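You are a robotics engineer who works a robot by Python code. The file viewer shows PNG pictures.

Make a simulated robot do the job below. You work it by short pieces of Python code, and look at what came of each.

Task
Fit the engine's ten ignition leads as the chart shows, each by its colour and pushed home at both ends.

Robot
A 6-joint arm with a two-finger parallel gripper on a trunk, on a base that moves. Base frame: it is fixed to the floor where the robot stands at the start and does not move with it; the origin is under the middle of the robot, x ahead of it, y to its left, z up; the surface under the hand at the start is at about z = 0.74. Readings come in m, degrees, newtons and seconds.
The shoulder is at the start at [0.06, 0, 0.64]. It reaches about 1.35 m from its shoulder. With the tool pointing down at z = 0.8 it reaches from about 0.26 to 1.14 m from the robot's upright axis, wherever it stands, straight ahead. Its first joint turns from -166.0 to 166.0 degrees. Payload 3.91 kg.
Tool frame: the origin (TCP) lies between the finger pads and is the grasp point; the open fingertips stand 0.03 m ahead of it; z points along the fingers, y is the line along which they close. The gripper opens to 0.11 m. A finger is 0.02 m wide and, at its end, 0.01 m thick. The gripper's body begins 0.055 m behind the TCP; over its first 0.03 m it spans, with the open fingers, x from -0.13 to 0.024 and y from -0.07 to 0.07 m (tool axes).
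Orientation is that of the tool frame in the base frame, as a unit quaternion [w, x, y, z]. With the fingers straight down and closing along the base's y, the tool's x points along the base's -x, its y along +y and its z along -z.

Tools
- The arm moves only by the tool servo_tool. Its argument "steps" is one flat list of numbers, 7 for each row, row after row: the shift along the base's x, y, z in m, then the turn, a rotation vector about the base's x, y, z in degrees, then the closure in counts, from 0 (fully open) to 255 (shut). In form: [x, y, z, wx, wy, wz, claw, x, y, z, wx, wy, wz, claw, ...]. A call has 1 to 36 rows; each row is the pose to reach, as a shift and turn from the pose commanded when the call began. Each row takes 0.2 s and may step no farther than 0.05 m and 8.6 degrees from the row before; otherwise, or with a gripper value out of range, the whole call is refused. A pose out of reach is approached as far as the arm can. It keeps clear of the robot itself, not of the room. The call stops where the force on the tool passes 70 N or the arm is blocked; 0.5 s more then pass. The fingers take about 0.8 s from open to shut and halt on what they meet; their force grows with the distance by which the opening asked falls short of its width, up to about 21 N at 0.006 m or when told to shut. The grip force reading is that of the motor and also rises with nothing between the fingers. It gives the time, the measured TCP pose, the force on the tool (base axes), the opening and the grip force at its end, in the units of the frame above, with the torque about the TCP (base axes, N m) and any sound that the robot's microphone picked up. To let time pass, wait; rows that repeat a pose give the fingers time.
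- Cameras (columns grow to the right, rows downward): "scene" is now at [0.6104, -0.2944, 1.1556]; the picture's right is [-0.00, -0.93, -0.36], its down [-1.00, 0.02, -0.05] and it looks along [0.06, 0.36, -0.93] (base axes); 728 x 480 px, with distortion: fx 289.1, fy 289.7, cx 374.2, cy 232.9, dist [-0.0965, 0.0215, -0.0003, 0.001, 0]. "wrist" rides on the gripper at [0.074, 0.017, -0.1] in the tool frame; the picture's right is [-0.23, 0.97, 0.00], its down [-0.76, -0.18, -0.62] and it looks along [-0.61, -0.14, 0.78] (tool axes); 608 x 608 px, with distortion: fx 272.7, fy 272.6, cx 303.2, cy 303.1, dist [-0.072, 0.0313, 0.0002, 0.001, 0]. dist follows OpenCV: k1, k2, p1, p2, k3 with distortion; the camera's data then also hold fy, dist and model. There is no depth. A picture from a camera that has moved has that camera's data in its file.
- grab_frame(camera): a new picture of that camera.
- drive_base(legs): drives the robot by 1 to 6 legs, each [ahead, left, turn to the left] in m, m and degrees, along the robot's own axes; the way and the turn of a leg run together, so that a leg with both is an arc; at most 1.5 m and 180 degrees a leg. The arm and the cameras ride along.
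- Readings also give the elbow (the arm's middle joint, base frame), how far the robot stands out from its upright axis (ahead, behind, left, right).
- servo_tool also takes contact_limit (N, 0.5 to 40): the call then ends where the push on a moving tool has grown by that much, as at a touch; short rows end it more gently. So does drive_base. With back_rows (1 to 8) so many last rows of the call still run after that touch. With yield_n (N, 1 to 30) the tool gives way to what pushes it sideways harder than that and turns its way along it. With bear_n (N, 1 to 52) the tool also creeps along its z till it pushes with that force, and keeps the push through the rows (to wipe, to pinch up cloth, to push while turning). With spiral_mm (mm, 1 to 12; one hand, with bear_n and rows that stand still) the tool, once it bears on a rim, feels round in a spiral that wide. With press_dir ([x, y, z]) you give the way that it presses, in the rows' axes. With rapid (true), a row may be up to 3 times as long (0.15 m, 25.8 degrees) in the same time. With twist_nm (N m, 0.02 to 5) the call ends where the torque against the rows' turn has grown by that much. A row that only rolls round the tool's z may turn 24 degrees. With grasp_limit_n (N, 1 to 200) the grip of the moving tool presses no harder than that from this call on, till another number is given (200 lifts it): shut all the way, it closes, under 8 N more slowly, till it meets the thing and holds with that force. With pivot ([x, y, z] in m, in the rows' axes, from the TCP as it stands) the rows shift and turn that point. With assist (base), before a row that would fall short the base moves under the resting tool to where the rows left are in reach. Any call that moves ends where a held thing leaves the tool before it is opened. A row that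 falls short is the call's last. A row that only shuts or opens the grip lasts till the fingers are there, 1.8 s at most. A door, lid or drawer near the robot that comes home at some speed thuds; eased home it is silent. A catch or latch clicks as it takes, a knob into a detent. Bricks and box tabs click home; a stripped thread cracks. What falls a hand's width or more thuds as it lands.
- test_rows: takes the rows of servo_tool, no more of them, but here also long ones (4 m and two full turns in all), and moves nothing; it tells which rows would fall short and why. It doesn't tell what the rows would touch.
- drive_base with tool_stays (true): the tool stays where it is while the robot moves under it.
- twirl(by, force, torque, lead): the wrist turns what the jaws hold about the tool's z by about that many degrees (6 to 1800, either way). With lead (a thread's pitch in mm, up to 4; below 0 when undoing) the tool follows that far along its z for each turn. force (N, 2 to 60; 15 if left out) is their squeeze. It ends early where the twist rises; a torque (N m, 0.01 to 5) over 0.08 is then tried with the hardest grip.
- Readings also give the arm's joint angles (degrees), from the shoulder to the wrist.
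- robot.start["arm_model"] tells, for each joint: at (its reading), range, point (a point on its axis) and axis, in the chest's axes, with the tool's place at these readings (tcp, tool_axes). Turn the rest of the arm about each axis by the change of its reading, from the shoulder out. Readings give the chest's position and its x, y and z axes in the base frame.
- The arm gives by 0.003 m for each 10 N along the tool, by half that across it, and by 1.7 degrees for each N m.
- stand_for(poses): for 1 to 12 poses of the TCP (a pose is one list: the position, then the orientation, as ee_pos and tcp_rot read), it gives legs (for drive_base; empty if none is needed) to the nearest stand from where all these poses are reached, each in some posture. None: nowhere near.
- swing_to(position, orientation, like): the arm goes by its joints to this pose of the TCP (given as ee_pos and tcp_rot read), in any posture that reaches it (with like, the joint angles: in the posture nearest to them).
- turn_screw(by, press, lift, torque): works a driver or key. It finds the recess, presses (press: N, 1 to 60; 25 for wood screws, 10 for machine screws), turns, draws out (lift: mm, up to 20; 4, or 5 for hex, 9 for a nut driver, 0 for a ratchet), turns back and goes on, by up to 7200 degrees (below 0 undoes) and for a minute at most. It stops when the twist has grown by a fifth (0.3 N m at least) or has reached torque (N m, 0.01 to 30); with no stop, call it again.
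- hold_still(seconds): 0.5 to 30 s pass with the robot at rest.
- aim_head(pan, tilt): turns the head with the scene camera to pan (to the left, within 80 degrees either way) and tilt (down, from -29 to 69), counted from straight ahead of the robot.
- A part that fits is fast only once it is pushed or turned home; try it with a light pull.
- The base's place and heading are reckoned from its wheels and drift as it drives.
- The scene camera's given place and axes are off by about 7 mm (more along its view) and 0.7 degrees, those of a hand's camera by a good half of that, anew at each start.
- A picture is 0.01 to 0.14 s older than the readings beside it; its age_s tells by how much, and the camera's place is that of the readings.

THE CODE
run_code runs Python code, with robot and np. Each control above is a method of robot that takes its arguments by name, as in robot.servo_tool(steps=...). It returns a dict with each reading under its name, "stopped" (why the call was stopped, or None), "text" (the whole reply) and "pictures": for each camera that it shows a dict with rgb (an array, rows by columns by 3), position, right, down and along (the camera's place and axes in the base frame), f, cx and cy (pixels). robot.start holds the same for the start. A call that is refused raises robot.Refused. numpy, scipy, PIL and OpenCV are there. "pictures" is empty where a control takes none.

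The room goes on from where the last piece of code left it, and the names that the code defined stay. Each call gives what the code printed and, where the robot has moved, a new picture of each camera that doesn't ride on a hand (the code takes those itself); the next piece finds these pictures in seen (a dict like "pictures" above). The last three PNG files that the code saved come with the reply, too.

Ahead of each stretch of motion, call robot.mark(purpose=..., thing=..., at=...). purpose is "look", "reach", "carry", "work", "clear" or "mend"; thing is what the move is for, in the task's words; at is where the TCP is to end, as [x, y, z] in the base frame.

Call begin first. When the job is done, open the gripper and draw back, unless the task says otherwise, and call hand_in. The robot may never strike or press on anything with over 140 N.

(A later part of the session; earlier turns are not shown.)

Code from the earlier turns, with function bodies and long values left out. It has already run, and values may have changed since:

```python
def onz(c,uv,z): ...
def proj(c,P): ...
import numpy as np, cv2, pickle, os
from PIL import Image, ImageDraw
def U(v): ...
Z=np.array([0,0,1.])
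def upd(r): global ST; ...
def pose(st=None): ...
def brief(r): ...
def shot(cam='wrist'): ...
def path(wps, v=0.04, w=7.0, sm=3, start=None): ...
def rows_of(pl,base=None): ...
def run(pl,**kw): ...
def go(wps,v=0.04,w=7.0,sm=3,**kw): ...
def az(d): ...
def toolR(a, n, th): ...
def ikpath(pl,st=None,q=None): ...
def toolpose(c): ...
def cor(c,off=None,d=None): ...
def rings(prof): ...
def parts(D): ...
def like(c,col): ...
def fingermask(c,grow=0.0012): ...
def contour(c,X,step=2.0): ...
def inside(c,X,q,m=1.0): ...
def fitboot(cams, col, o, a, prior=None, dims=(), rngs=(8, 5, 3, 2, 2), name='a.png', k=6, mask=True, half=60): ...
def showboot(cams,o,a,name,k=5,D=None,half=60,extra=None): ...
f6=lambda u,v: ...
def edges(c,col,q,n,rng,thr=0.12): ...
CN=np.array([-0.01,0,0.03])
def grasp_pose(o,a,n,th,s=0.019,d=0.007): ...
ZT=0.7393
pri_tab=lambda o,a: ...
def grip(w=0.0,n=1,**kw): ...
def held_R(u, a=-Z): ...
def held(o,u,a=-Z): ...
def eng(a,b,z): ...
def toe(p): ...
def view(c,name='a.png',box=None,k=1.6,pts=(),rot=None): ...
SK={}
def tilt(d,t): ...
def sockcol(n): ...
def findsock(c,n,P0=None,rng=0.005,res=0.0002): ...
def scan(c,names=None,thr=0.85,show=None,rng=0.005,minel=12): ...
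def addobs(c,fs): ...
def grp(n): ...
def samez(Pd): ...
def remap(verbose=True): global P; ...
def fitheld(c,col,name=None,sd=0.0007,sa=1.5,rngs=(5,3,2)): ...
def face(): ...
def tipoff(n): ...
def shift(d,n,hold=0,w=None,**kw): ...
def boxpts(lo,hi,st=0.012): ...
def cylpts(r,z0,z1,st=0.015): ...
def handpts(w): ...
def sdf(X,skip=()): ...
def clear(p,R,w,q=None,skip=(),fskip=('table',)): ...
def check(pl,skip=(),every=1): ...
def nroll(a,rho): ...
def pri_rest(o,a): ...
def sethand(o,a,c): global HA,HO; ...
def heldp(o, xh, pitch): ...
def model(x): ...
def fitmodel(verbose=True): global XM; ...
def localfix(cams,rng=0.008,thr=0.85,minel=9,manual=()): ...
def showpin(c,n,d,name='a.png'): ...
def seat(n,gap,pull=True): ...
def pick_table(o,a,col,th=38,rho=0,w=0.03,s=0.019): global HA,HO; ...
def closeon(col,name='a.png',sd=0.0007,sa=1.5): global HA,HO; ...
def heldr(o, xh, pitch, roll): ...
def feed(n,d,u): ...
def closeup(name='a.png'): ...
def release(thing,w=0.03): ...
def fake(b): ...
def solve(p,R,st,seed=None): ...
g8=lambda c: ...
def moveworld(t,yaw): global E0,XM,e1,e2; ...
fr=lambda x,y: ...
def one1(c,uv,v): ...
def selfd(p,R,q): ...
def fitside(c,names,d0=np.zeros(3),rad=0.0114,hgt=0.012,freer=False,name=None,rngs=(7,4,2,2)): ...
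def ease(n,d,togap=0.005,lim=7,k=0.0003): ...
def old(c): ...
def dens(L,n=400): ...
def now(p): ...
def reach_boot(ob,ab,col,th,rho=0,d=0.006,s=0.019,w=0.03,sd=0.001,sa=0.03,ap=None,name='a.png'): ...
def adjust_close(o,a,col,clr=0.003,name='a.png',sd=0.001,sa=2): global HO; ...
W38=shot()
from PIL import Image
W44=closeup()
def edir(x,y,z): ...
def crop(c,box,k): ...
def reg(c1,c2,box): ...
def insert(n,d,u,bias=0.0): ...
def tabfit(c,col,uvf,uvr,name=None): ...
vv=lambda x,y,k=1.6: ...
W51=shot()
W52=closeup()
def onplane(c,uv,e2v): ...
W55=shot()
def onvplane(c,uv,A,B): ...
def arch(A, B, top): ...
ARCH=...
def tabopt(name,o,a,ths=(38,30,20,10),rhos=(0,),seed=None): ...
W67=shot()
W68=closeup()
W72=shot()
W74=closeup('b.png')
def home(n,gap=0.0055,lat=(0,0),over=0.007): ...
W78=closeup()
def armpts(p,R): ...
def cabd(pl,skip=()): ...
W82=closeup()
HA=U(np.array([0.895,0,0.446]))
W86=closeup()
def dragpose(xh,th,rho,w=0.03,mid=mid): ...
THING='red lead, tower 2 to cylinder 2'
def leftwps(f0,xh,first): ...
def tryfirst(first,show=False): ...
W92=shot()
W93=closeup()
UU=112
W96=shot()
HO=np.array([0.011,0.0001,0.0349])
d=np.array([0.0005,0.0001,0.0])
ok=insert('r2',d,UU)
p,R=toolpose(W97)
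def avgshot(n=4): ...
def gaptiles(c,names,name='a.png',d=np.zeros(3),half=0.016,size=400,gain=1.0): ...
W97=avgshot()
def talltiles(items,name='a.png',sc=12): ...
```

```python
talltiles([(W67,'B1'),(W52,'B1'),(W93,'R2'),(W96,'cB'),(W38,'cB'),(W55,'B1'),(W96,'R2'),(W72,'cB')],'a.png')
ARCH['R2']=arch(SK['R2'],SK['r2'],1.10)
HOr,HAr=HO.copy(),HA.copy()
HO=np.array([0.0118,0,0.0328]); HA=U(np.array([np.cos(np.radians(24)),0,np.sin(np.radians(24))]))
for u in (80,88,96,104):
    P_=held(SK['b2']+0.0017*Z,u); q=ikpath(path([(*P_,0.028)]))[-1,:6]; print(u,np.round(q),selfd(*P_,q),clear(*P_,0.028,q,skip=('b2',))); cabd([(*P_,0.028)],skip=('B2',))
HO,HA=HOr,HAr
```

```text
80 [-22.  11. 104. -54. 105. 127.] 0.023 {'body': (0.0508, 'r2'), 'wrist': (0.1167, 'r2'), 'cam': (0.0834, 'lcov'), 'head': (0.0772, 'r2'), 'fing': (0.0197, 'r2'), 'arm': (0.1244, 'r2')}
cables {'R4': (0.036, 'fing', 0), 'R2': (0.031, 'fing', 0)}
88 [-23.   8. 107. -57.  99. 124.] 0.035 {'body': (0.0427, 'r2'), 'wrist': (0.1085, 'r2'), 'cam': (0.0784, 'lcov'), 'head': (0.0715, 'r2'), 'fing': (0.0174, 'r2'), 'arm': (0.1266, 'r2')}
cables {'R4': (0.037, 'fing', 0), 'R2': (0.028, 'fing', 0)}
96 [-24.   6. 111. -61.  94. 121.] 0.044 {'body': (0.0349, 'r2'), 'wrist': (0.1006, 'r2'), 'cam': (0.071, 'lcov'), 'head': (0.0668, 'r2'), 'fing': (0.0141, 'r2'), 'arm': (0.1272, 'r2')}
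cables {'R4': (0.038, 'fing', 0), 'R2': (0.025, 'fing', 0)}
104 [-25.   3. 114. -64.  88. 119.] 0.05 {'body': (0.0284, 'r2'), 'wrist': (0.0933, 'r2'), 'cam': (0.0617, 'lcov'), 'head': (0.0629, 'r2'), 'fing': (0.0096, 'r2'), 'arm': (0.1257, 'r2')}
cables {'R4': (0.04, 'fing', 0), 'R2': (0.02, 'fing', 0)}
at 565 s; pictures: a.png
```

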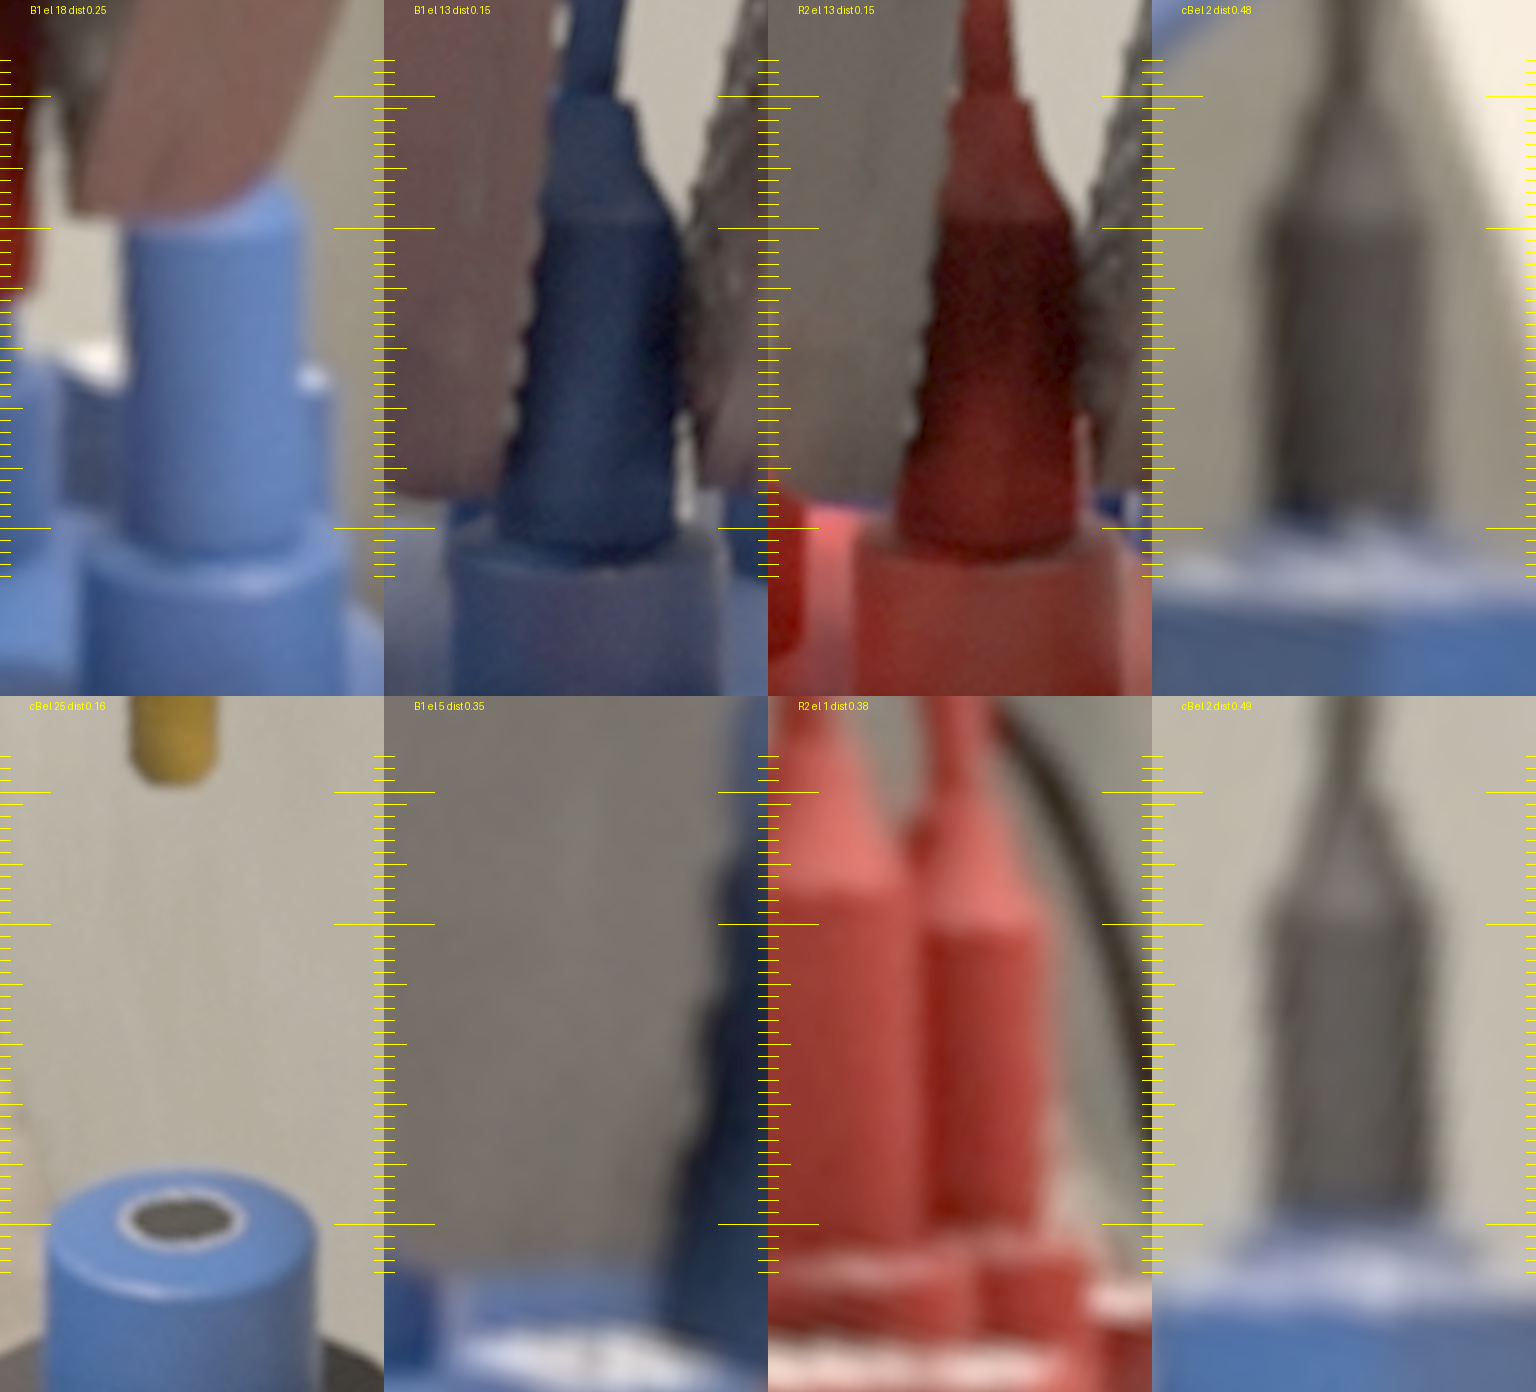

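```python
UU=94
HO=np.array([0.0118,0,0.0328]); HA=U(np.array([np.cos(np.radians(24)),0,np.sin(np.radians(24))]))
db=np.array([0.001,-0.0006,0]); pb,Rb=held(SK['b2']+0.0017*Z-db,UU)
p,R=pose(); wps=[(p-0.045*R[:,2]+[0,0,0.004],R,0.028),(pb-0.045*Rb[:,2]-[0,0,0.008],Rb,0.028),(pb-0.012*Rb[:,2]-[0,0,0.003],Rb,0.028,0.015)]
pl=path(wps,v=0.025,sm=2); check(pl); cabd(pl[2:]); Q=ikpath(pl); sd_=min(selfd(p,R,q[:6]) for (p,R,_),q in zip(pl,Q)); print(sd_); assert sd_>0.025
w0=release(THING,0.028)
THING='blue lead, tower 2 to cylinder 2'
robot.mark(purpose='mend',thing=THING+': plug end stands 2 mm proud',at=pb.tolist())
r=run(path(wps,v=0.025,sm=2)); r=go([(pb,Rb,0.028)],v=0.005,sm=1,contact_limit=3); W98=closeup(); gaptiles(W98,['b4','r4','b2','r2'],'b.png')
o,a,_=fitboot([cor(W98)],'blue',SK['b2']+0.0017*Z-db,-Z,prior=lambda o,a:[(o-SK['b2']+db)@az(UU)/0.001,a[0]/0.03,a[1]/0.03],rngs=(5,3,2),name='c.png',half=60,k=6); p,R=toolpose(W98); print((o-p)@R)
```

```text
rows 9 clear {'body': (0.0483, 'r2', 8), 'wrist': (0.1137, 'r2', 8), 'cam': (0.0834, 'lcov', 8), 'head': (0.0772, 'r2', 8), 'fing': (-0.0004, 'r2', 0), 'arm': (0.1369, 'r2', 8)} | joint room [130.0, 80.0, 26.0, 99.0, 17.0, 50.0] ikerr 0.0000 max step 3.0 q end [-25.0, 7.0, 109.0, -59.0, 96.0, 122.0]
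cables {'B2': (0.023, 'fing', 6), 'R4': (0.045, 'fing', 6), 'R2': (0.018, 'fing', 2)}
0.038
t 566.3 stop None p [0.7692, 0.5086, 0.9382] F [-0.6, -0.1, -0.5] T [0.0, 0.0, 0.0] w 0.0281 0.0 q [-31.2, -3.8, 0.0, 121.7, -66.1, 86.0, 118.9] out [0.61, 0.305, 0.329, 0.305]
  >> mean force: [-0.53, -0.07, 0.53] | joints allow a turn about the tool's z of: [50.0, -290.0]
t 568.6 stop None p [0.8365, 0.4976, 0.9428] F [0.7, 0.6, 0.1] T [-0.02, -0.01, -0.03] w 0.0281 0.2 q [-25.6, 6.4, 0.0, 109.5, -60.0, 96.5, 122.1] out [0.695, 0.305, 0.339, 0.305]
  >> joints allow a turn about the tool's z of: [50.0, -290.0]
t 569.7 stop None p [0.8376, 0.4878, 0.9413] F [-0.1, 0.1, -0.4] T [0.0, 0.01, -0.01] w 0.0281 0.1 q [-24.6, 6.0, 0.0, 110.0, -60.0, 95.3, 122.1] out [0.696, 0.305, 0.327, 0.305]
  >> joints allow a turn about the tool's z of: [50.0, -290.0]
fit o [0.8401 0.4619 0.9162] a [ 0.0111  0.0316 -0.9994] az 70.7 el -88.1 n 93 med 0.45 sd mm [0.2 1.  0.2] deg [1.3 0.6] {} bias [1.2 0. ]
[0.0124 0.0005 0.034 ]
at 570 s; pictures: scene, a.png, b.png, c.png
```

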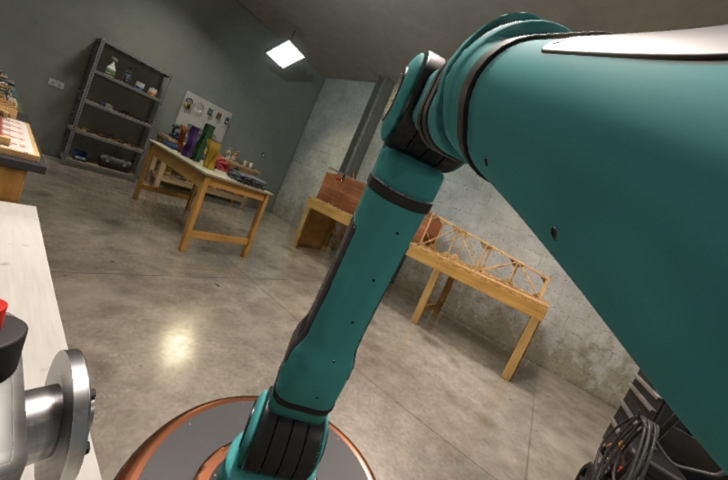

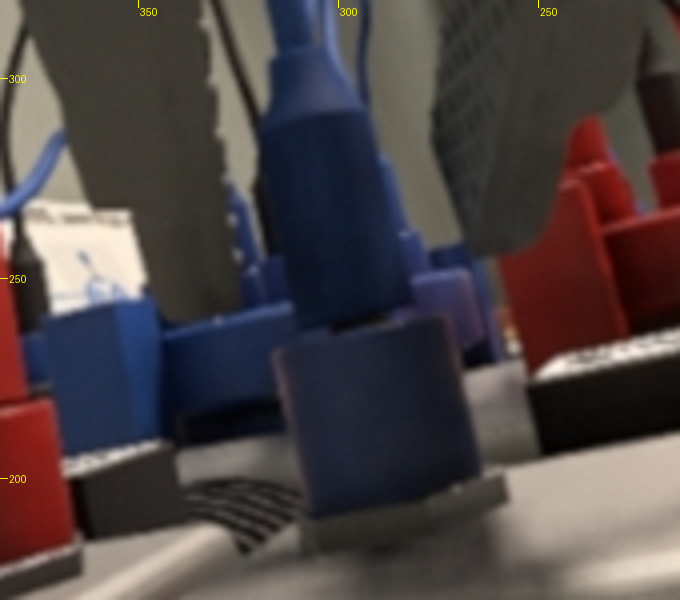

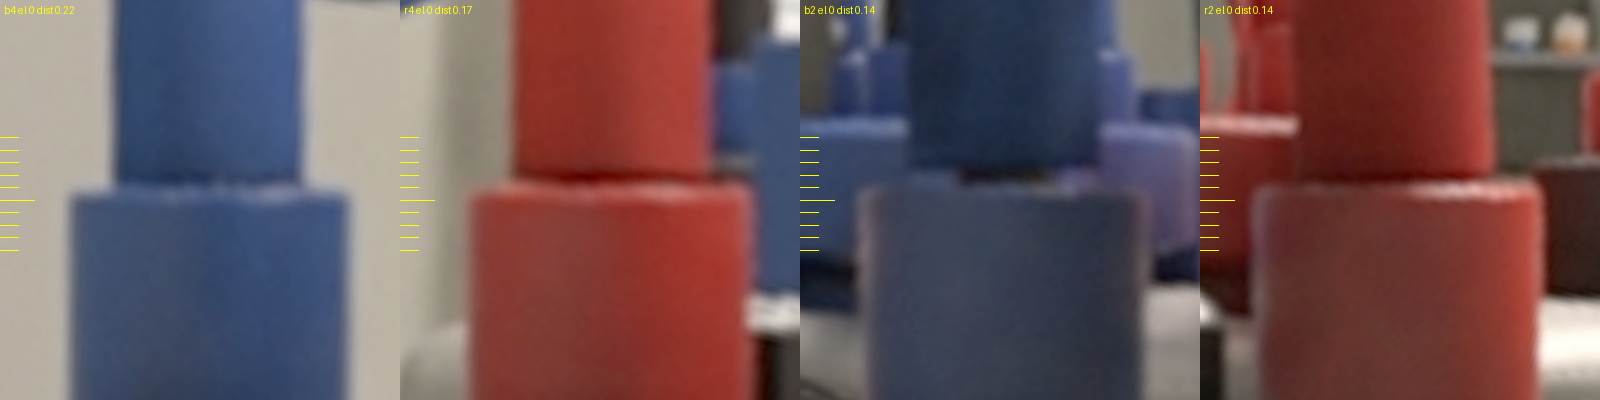

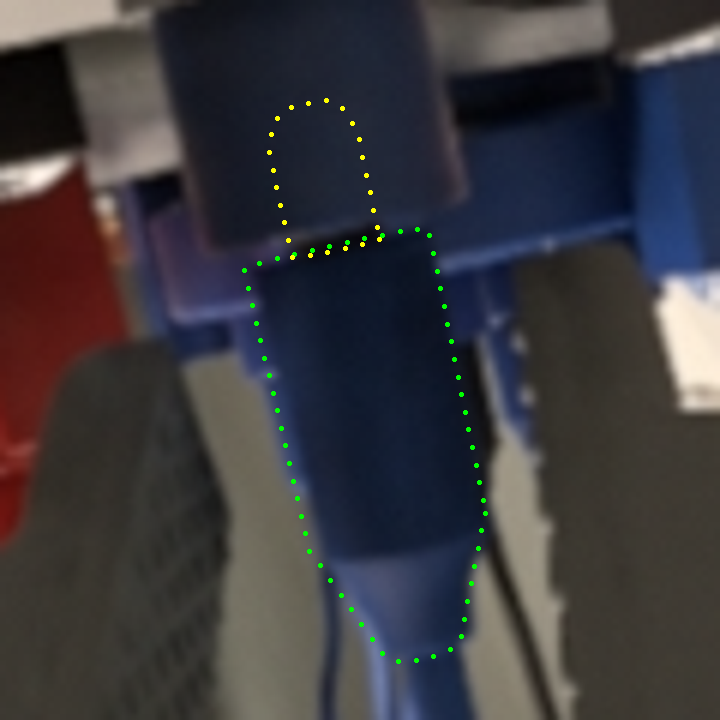

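```python
r=grip(0)
st=[]
for f in [.33,.66,1,1]: st+=[0,0,-0.008*f,0,0,0,255]
r=upd(robot.servo_tool(steps=st,contact_limit=24)); brief(r); fz=r['ft_force'][2]
r=shift([0,0,max(fz-1.5,0)*0.00032],2,hold=1); W99=closeup(); gaptiles(W99,['b4','r4','b2','r2'],'b.png')
```

```text
t 570.2 stop None p [0.8377, 0.4876, 0.9412] F [-0.8, 0.0, 0.4] T [-0.02, 0.03, 0.01] w 0.0154 21.1 q [-24.5, 6.0, 0.0, 110.0, -60.0, 95.3, 122.0] out [0.696, 0.305, 0.326, 0.305]
  >> mean force: [-0.48, -0.1, 0.47] | joints allow a turn about the tool's z of: [50.0, -290.0]
t 571.2 stop None p [0.8377, 0.4884, 0.9378] F [2.8, -1.9, 19.0] T [-0.52, -0.08, 0.05] w 0.0151 20.7 q [-24.7, 6.3, 0.0, 110.3, -60.8, 95.5, 122.7] out [0.696, 0.305, 0.328, 0.305]
  >> joints allow a turn about the tool's z of: [50.0, -290.0]
t 571.9 stop None p [0.8381, 0.4881, 0.9381] F [-0.8, -0.4, 5.0] T [-0.1, 0.03, -0.03] w 0.0151 20.9 q [-24.6, 6.2, 0.0, 110.1, -60.2, 95.4, 122.2] out [0.697, 0.305, 0.327, 0.305]
  >> joints allow a turn about the tool's z of: [50.0, -290.0]
at 572 s; pictures: scene, a.png, b.png
```

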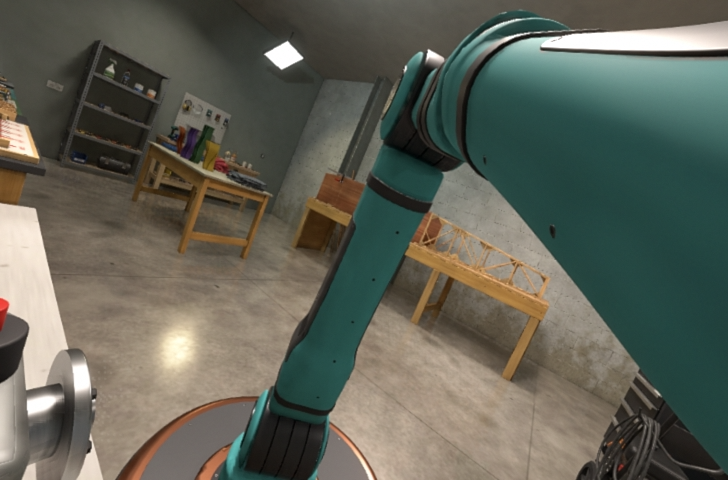

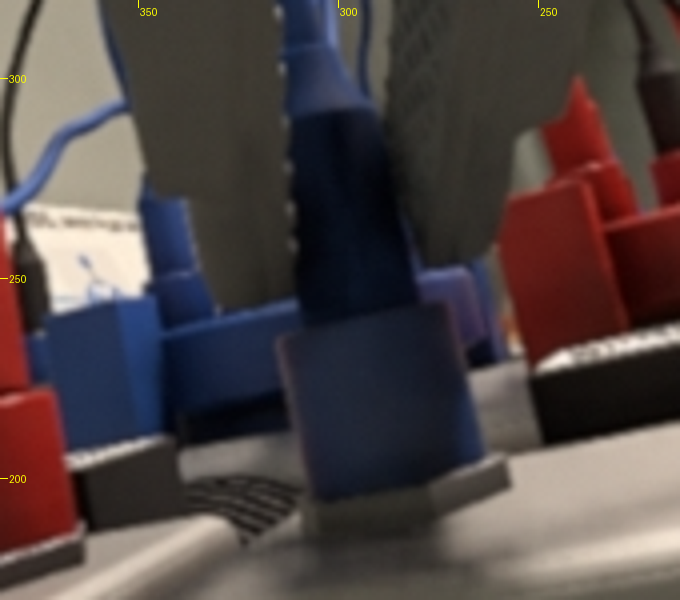

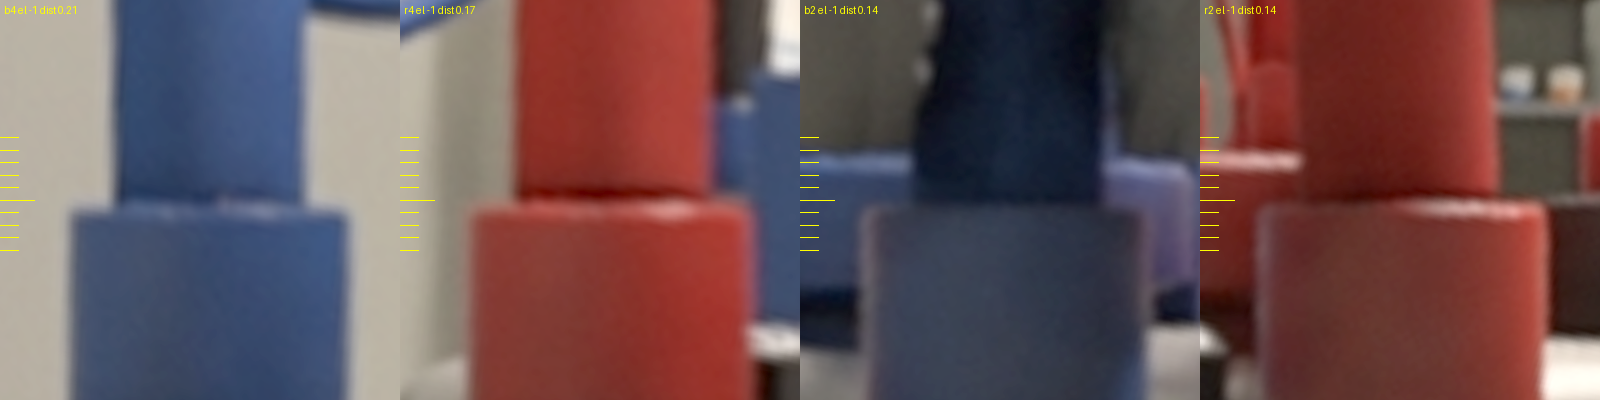

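```python
p,R=pose()
wps=[(p-0.055*R[:,2]+[0,0,0.01],R,0.028),(eng(-.13,.33,1.0),toolR(az(108),Z,-52),0.03),(eng(-.235,.15,1.05),toolR(az(135),Z,-35),0.032),(eng(-.255,-.08,1.02),toolR(az(168),Z,-30),0.032),(eng(-.21,-.175,.885),toolR(az(190),Z,-40),0.032)]
pl=path(wps,v=0.045); check(pl); cabd(pl[2:]); Q=ikpath(pl); sd_=min(selfd(p,R,q[:6]) for (p,R,_),q in zip(pl,Q)); print(sd_); print(np.round(Q[::3])); assert sd_>0.025
t_=robot.test_rows(steps=rows_of(pl))['text']; print(t_[:300]); assert 'every row' in t_
w0=release(THING,0.028); W100=shot(); gaptiles(W100,['b4','r4','b2','r2'],'b.png')
THING='black lead, red distributor centre to its coil'
robot.mark(purpose='reach',thing='free end of the black lead from the red distributor',at=eng(-.15,-.14,.81).tolist())
r=run(path(wps,v=0.045)); W101=shot(); view(W101,'a.png')
```

```text
rows 20 clear {'body': (0.0526, 'r2', 0), 'wrist': (0.1182, 'r2', 0), 'cam': (0.0866, 'lcov', 0), 'head': (0.0611, 'r1', 19), 'fing': (0.0, 'b2', 0), 'arm': (0.1408, 'r2', 0)} | joint room [101.0, 45.0, 12.0, 104.0, 17.0, 50.0] ikerr 0.0001 max step 25.0 q end [63.0, -24.0, 135.0, 44.0, 64.0, -93.0]
cables {'B2': (0.059, 'fing', 0), 'R1': (0.043, 'head', 16), 'R2': (0.039, 'fing', 0)}
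0.038
[[-26.   7. 109. -60.  97. 122.   0.]
 [-33.   2. 107. -53.  96. 116.   0.]
 [-33. -12. 114. -46.  85. 101.   0.]
 [-24. -28. 120. -34.  76.  72.   0.]
 [  8. -39. 126. -10.  62.  19.   0.]
 [ 48. -36. 129.  24.  64. -48.   0.]
 [ 62. -25. 135.  42.  63. -89.   0.]]
every row is in reach
t 573.4 stop None p [0.8375, 0.4861, 0.9387] F [-0.3, 0.4, 0.3] T [-0.03, 0.02, 0.0] w 0.0281 0.0 q [-24.6, 6.3, 0.0, 110.1, -60.3, 95.5, 122.1] out [0.697, 0.305, 0.327, 0.305]
  >> mean force: [-0.09, -0.69, 0.61] | joints allow a turn about the tool's z of: [50.0, -290.0]
t 579.1 stop None p [0.5242, 0.1548, 0.884] F [0.3, -1.0, 0.1] T [0.01, 0.03, 0.0] w 0.0313 0.1 q [63.0, -24.0, 0.0, 135.5, 43.0, 63.5, -92.0] out [0.397, 0.305, 0.305, 0.361]
  >> joints allow a turn about the tool's z of: [260.0, -80.0]
at 579 s; pictures: scene, b.png, a.png
```

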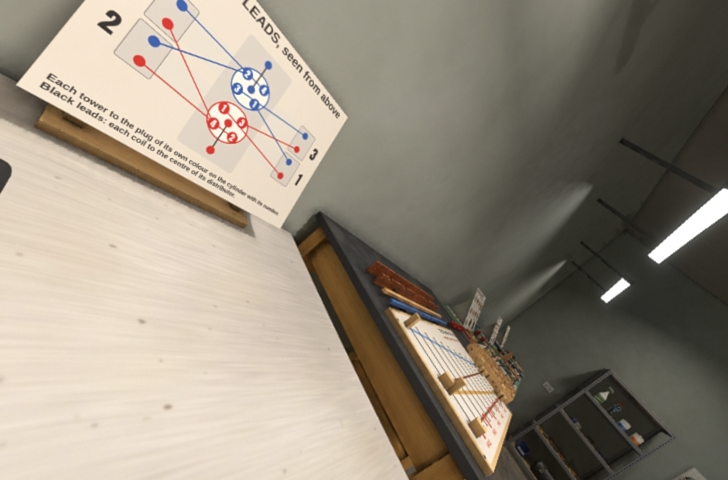

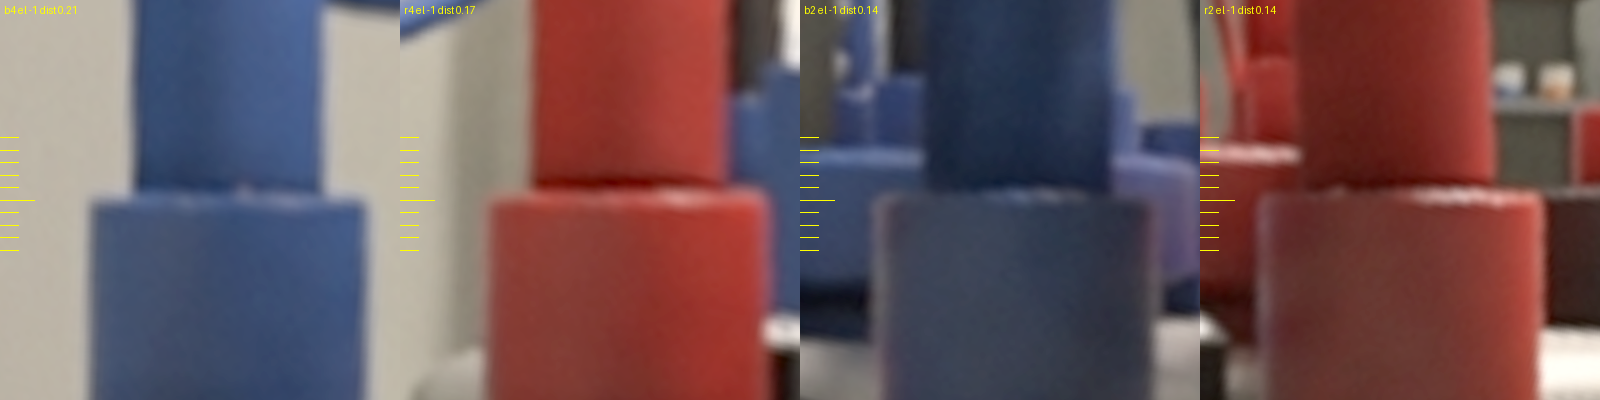

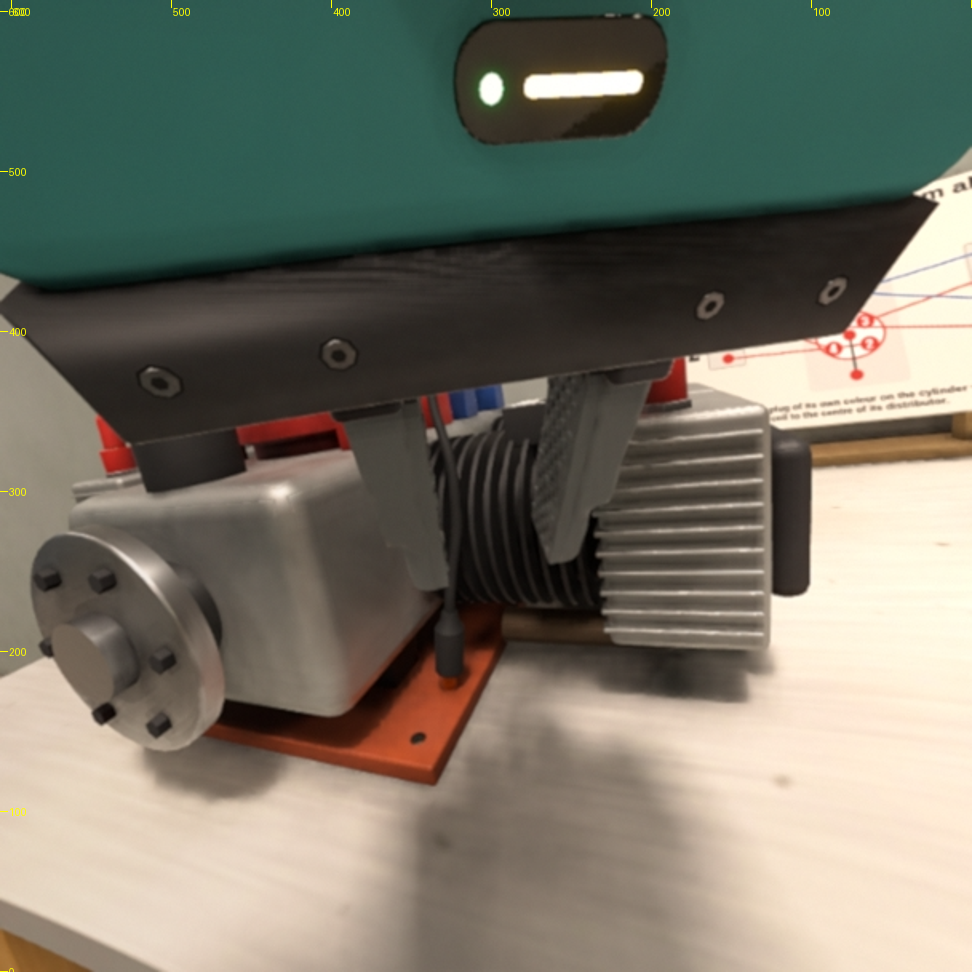

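```python
W101=avgshot(); cc=cor(W101)
view(W101,'a.png',(200,100,430,340),5)
for nm_,xy,z in [('pin tip',(448,686),0.748),('plate corner bottom',(435,783),ZT),('plate corner top',(434,769),0.748),('plate far right top',(503,632),0.748),('plate far right bottom',(503,643),ZT)]:
    print(nm_,toe(onz(cc,vv(*xy),z)))
o0=onz(cc,vv(449,677),0.760); a0=U(onz(cc,vv(448,686),0.748)-o0)
o,a,_=fitboot([cc],'black',o0,-Z,prior=lambda o,a:[(o[2]-0.760)/0.003,a[0]/0.2,a[1]/0.2],rngs=(5,3,2),name='b.png',half=40,k=9); print(toe(o))
```

```text
pin tip [-0.1289 -0.0928  0.748 ]
plate corner bottom [-0.184  -0.1102  0.7393]
plate corner top [-0.184  -0.1115  0.748 ]
plate far right top [-0.07   -0.1077  0.748 ]
plate far right bottom [-0.0703 -0.1065  0.7393]
fit o [0.6137 0.194  0.7598] a [-0.0934  0.0305 -0.9952] az 161.9 el -84.4 n 35 med 0.36 sd mm [4.2 1.  2.9] deg [3.2 8.1] {} bias [-0.2  0. ]
[-0.1402 -0.1042  0.7598]
at 579 s; pictures: a.png, b.png
```

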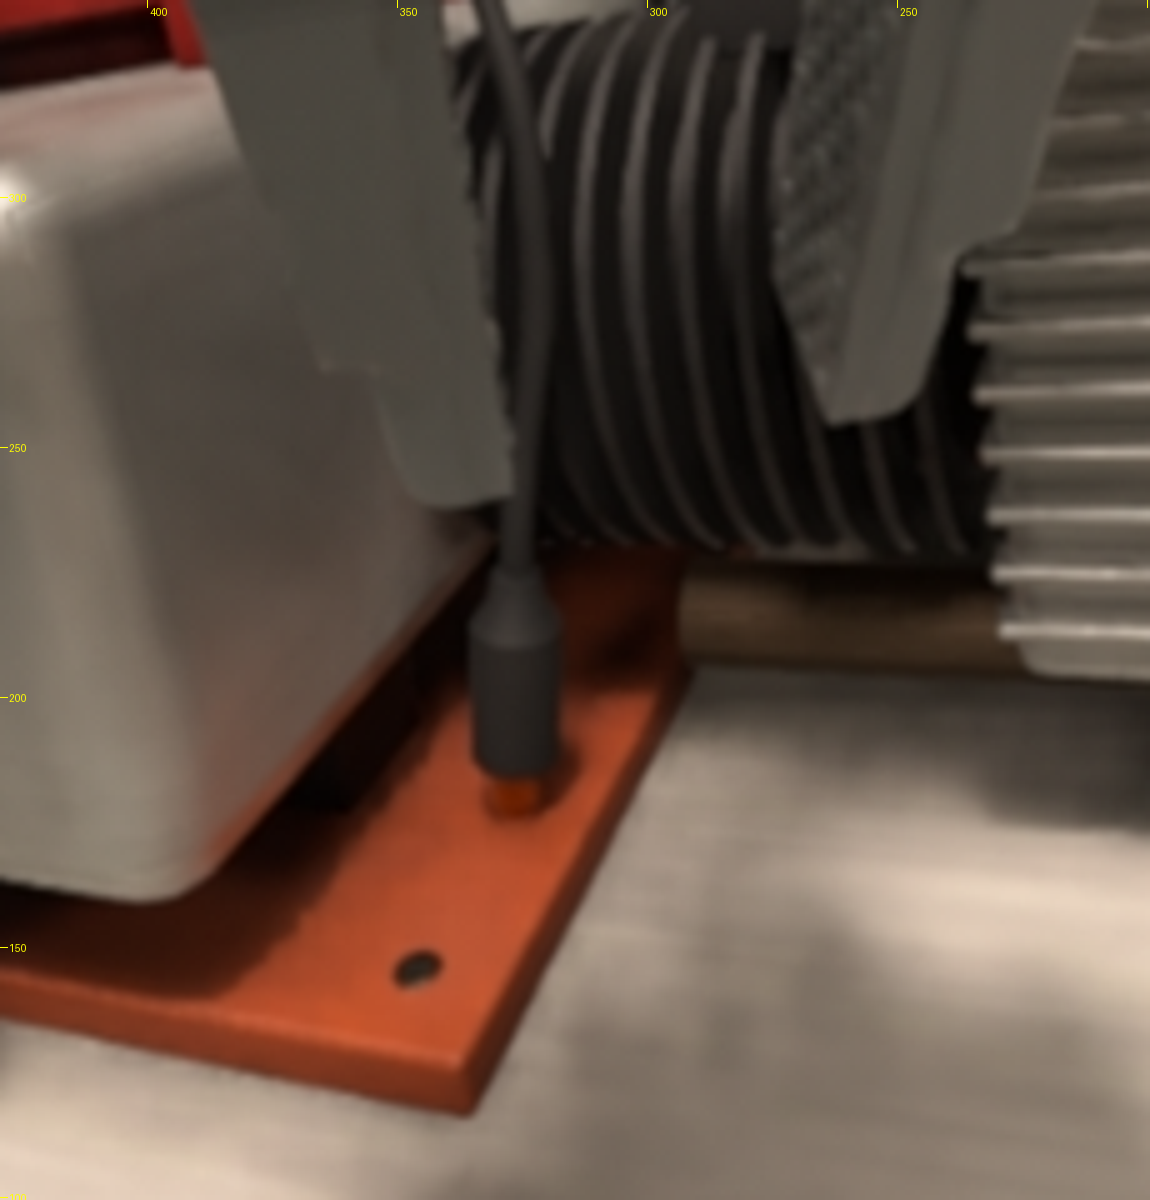

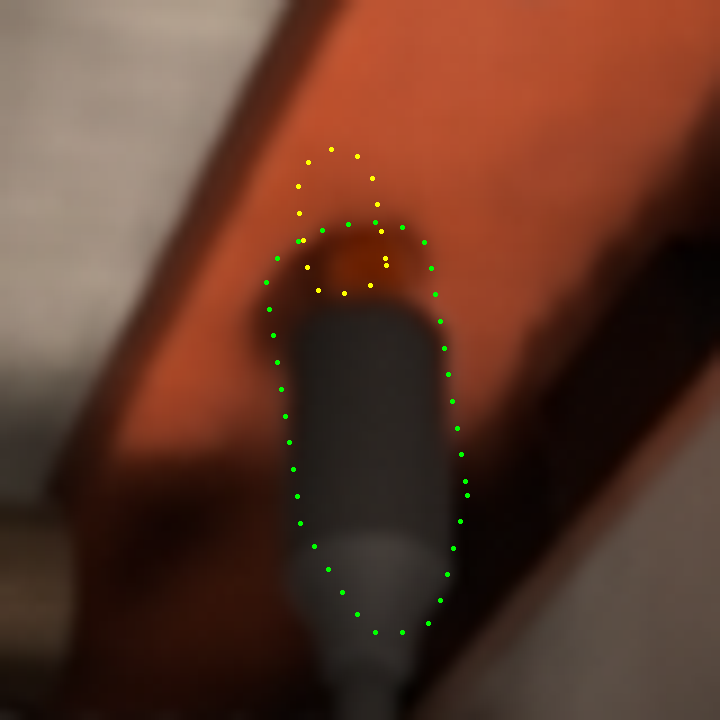

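```python
E1v=edir(1,0,0); E2v=edir(0,1,0); EO=eng(0,0,0)
def toE(X): X=np.asarray(X)-EO; return np.stack([X@E1v,X@E2v,X[...,2]],-1)
def sbox(Y,lo,hi):
    q=np.abs(Y-(np.array(lo)+hi)/2)-(np.array(hi)-lo)/2; return np.linalg.norm(np.maximum(q,0),axis=-1)+np.minimum(q.max(-1),0)
def scyl(Y,c,r,lo,hi,ax):
    o=[i for i in range(3) if i!=ax]; q=np.stack([np.linalg.norm(Y[:,o]-c,axis=1)-r,np.abs(Y[:,ax]-(lo+hi)/2)-(hi-lo)/2],-1); return np.linalg.norm(np.maximum(q,0),axis=-1)+np.minimum(q.max(-1),0)
NB={'case':([-.205,-.068,.74],[.2,.075,.882]),'head1':([-.124,-.26,.7785],[0,-.178,.892]),'cov':([-.105,-.274,.8],[0,-.25,.868]),'lab1':([-.085,-.17,.85],[-.045,-.125,.904]),'labR2':([-.116,-.074,.88],[-.086,-.05,.942]),'plate':([-.184,-.111,.7],[0,.12,.748]),'table':([-.27,-.9,.6],[.4,.3,.7393])}
NC={'barrel':((-.067,.835),.055,-.185,-.06,1),'dist':((-.067,.003),.057,.88,.93,2),'coil':((-.172,0),.026,.88,.922,2),'coilt':((-.172,0),.012,.88,.937,2),'pulley':((0,.817),.056,-.25,-.2,0),'r1':((-.101,-.217),.012,.88,.955,2),'R2':((-.097,-.028),.012,.9,.985,2)}
def nook(p,R,w):
    out={}
    for k,X in handpts(w).items():
        Y=toE(p+X@R.T); ds={n:sbox(Y,*b).min() for n,b in NB.items()}; ds.update({n:scyl(Y,*c).min() for n,c in NC.items()}); n=min(ds,key=ds.get); out[k]=(round(float(ds[n]),4),n)
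    return out
pts=[]
for n in('case','head1','lab1','labR2','plate'):
    lo,hi=NB[n]; pts.append(np.array([eng(x,y,z) for x in(lo[0],) for y in np.linspace(lo[1],hi[1],12) for z in(max(lo[2],.7393),hi[2])]+[eng(x,lo[1],z) for x in np.linspace(lo[0],min(hi[0],lo[0]+.1),10) for z in(hi[2],)]+[eng(lo[0],y,z) for y in(lo[1],hi[1]) for z in np.linspace(max(lo[2],.7393),hi[2],10)]))
t=np.linspace(0,2*np.pi,40)
pts.append(np.array([eng(-.067+.055*np.cos(a_),y,.835+.055*np.sin(a_)) for y in(-.12,-.17) for a_ in t]))
pts.append(np.array([eng(-.25,.056*np.cos(a_),.817+.056*np.sin(a_)) for a_ in t]+[eng(-.172+.026*np.cos(a_),.026*np.sin(a_),.882) for a_ in t]))
view(W101,'a.png',(60,60,608,380),2.6,pts=pts); view(W92,'b.png',(0,0,400,260),3,pts=pts)
```

```text
at 579 s; pictures: a.png, b.png
```

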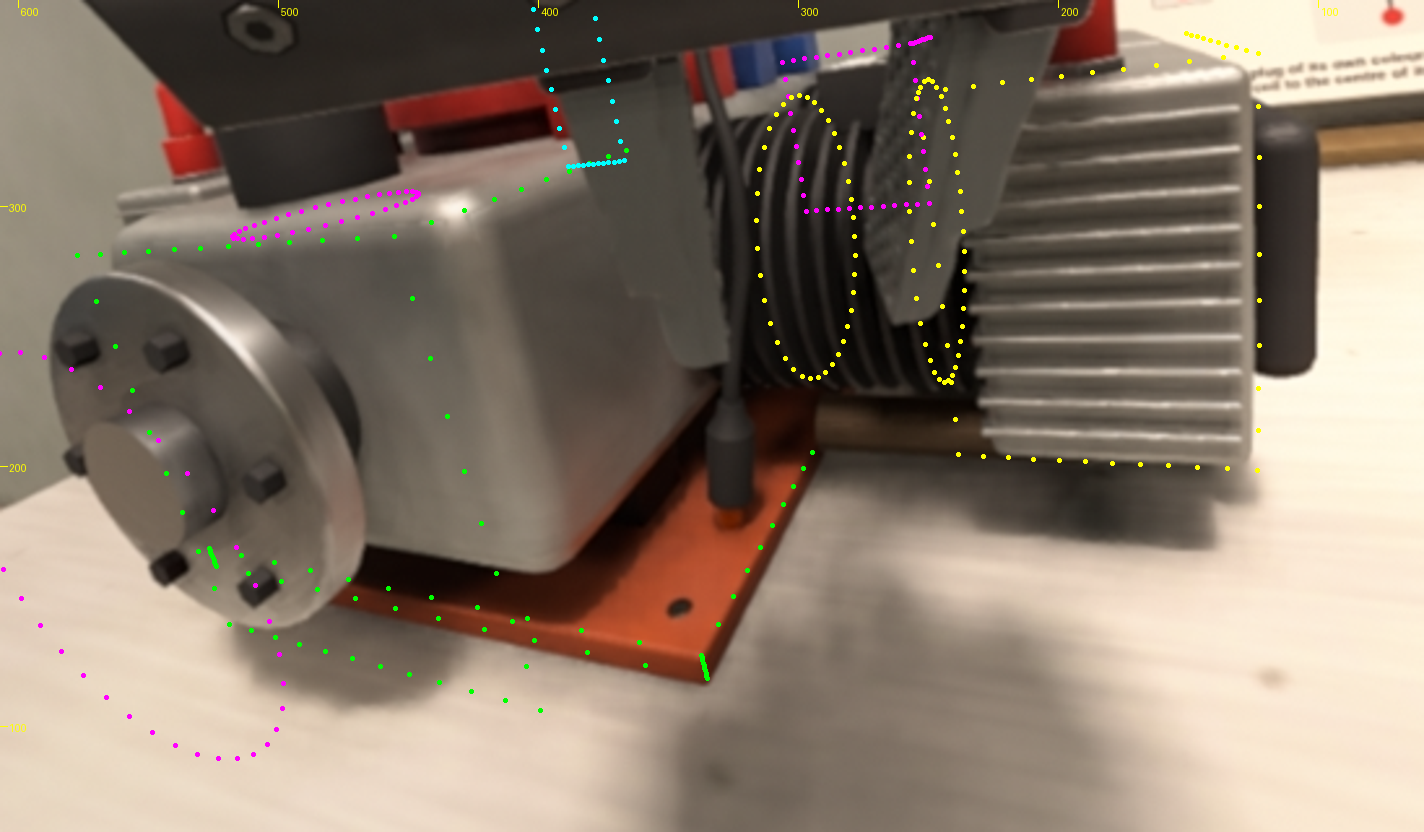

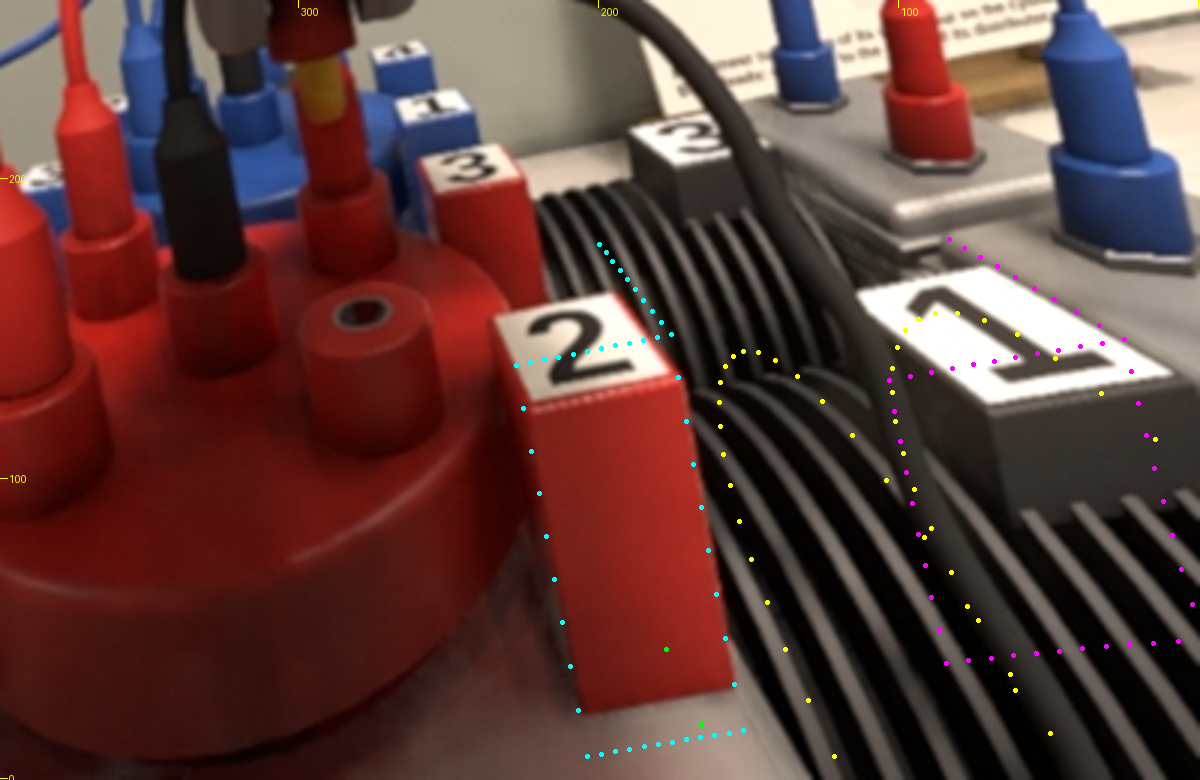

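```python
import inspect
view(W101,'a.png',k=1.8)
view(W101,'b.png',box=(230,110,430,360),k=4.5)
print(NB);print(NC); print(toe(pose()[0]),pose()[1]); print({k:v.shape for k,v in handpts(0.03).items()}); print(CN)
for k,v in handpts(0.03).items(): print(k,v.min(0),v.max(0))
print({k:np.round(toe(v),3) for k,v in SK.items()})
print(ARCH.keys())
S=shot('scene'); view(S,'c.png',k=1.5)
```

```text
{'case': ([-0.205, -0.068, 0.74], [0.2, 0.075, 0.882]), 'head1': ([-0.124, -0.26, 0.7785], [0, -0.178, 0.892]), 'cov': ([-0.105, -0.274, 0.8], [0, -0.25, 0.868]), 'lab1': ([-0.085, -0.17, 0.85], [-0.045, -0.125, 0.904]), 'labR2': ([-0.116, -0.074, 0.88], [-0.086, -0.05, 0.942]), 'plate': ([-0.184, -0.111, 0.7], [0, 0.12, 0.748]), 'table': ([-0.27, -0.9, 0.6], [0.4, 0.3, 0.7393])}
{'barrel': ((-0.067, 0.835), 0.055, -0.185, -0.06, 1), 'dist': ((-0.067, 0.003), 0.057, 0.88, 0.93, 2), 'coil': ((-0.172, 0), 0.026, 0.88, 0.922, 2), 'coilt': ((-0.172, 0), 0.012, 0.88, 0.937, 2), 'pulley': ((0, 0.817), 0.056, -0.25, -0.2, 0), 'r1': ((-0.101, -0.217), 0.012, 0.88, 0.955, 2), 'R2': ((-0.097, -0.028), 0.012, 0.9, 0.985, 2)}
[-0.2102 -0.1724  0.884 ] [[-0.7614 -0.1709  0.6253]
 [-0.1292  0.9853  0.1119]
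 [-0.6352  0.0044 -0.7723]]
{'body': (484, 3), 'wrist': (200, 3), 'cam': (176, 3), 'head': (408, 3), 'fing': (448, 3)}
[-0.01  0.    0.03]
body [-0.035 -0.07  -0.125] [ 0.035  0.07  -0.055]
wrist [-0.048 -0.048 -0.255] [ 0.048  0.048 -0.12 ]
cam [ 0.03   -0.0087 -0.1288] [ 0.1071  0.045  -0.0837]
head [-0.127  -0.0903 -0.1734] [-0.043   0.046  -0.0768]
fing [-0.0095 -0.034  -0.055 ] [0.0095 0.034  0.03  ]
{'B4': array([ 0.099, -0.025,  0.944]), 'B2': array([0.098, 0.034, 0.944]), 'Bc': array([0.069, 0.005, 0.944]), 'B3': array([0.039, 0.034, 0.944]), 'B1': array([ 0.039, -0.025,  0.944]), 'R1': array([-0.038,  0.033,  0.944]), 'R3': array([-0.037, -0.026,  0.944]), 'Rc': array([-0.067,  0.003,  0.944]), 'R4': array([-0.097,  0.033,  0.944]), 'R2': array([-0.097, -0.027,  0.944]), 'cB': array([0.172, 0.005, 0.937]), 'cR': array([-0.171,  0.002,  0.937]), 'b3': array([ 0.087, -0.217,  0.914]), 'r3': array([ 0.023, -0.218,  0.914]), 'b1': array([-0.037, -0.219,  0.914]), 'r1': array([-0.101, -0.219,  0.914]), 'b4': array([0.103, 0.227, 0.914]), 'r4': array([0.039, 0.226, 0.914]), 'b2': array([-0.022,  0.226,  0.914]), 'r2': array([-0.086,  0.225,  0.914])}
dict_keys(['B1', 'B3', 'B2', 'Bc', 'R3', 'R1', 'Rc', 'R4', 'R2'])
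at 579 s; pictures: a.png, b.png, c.png
```

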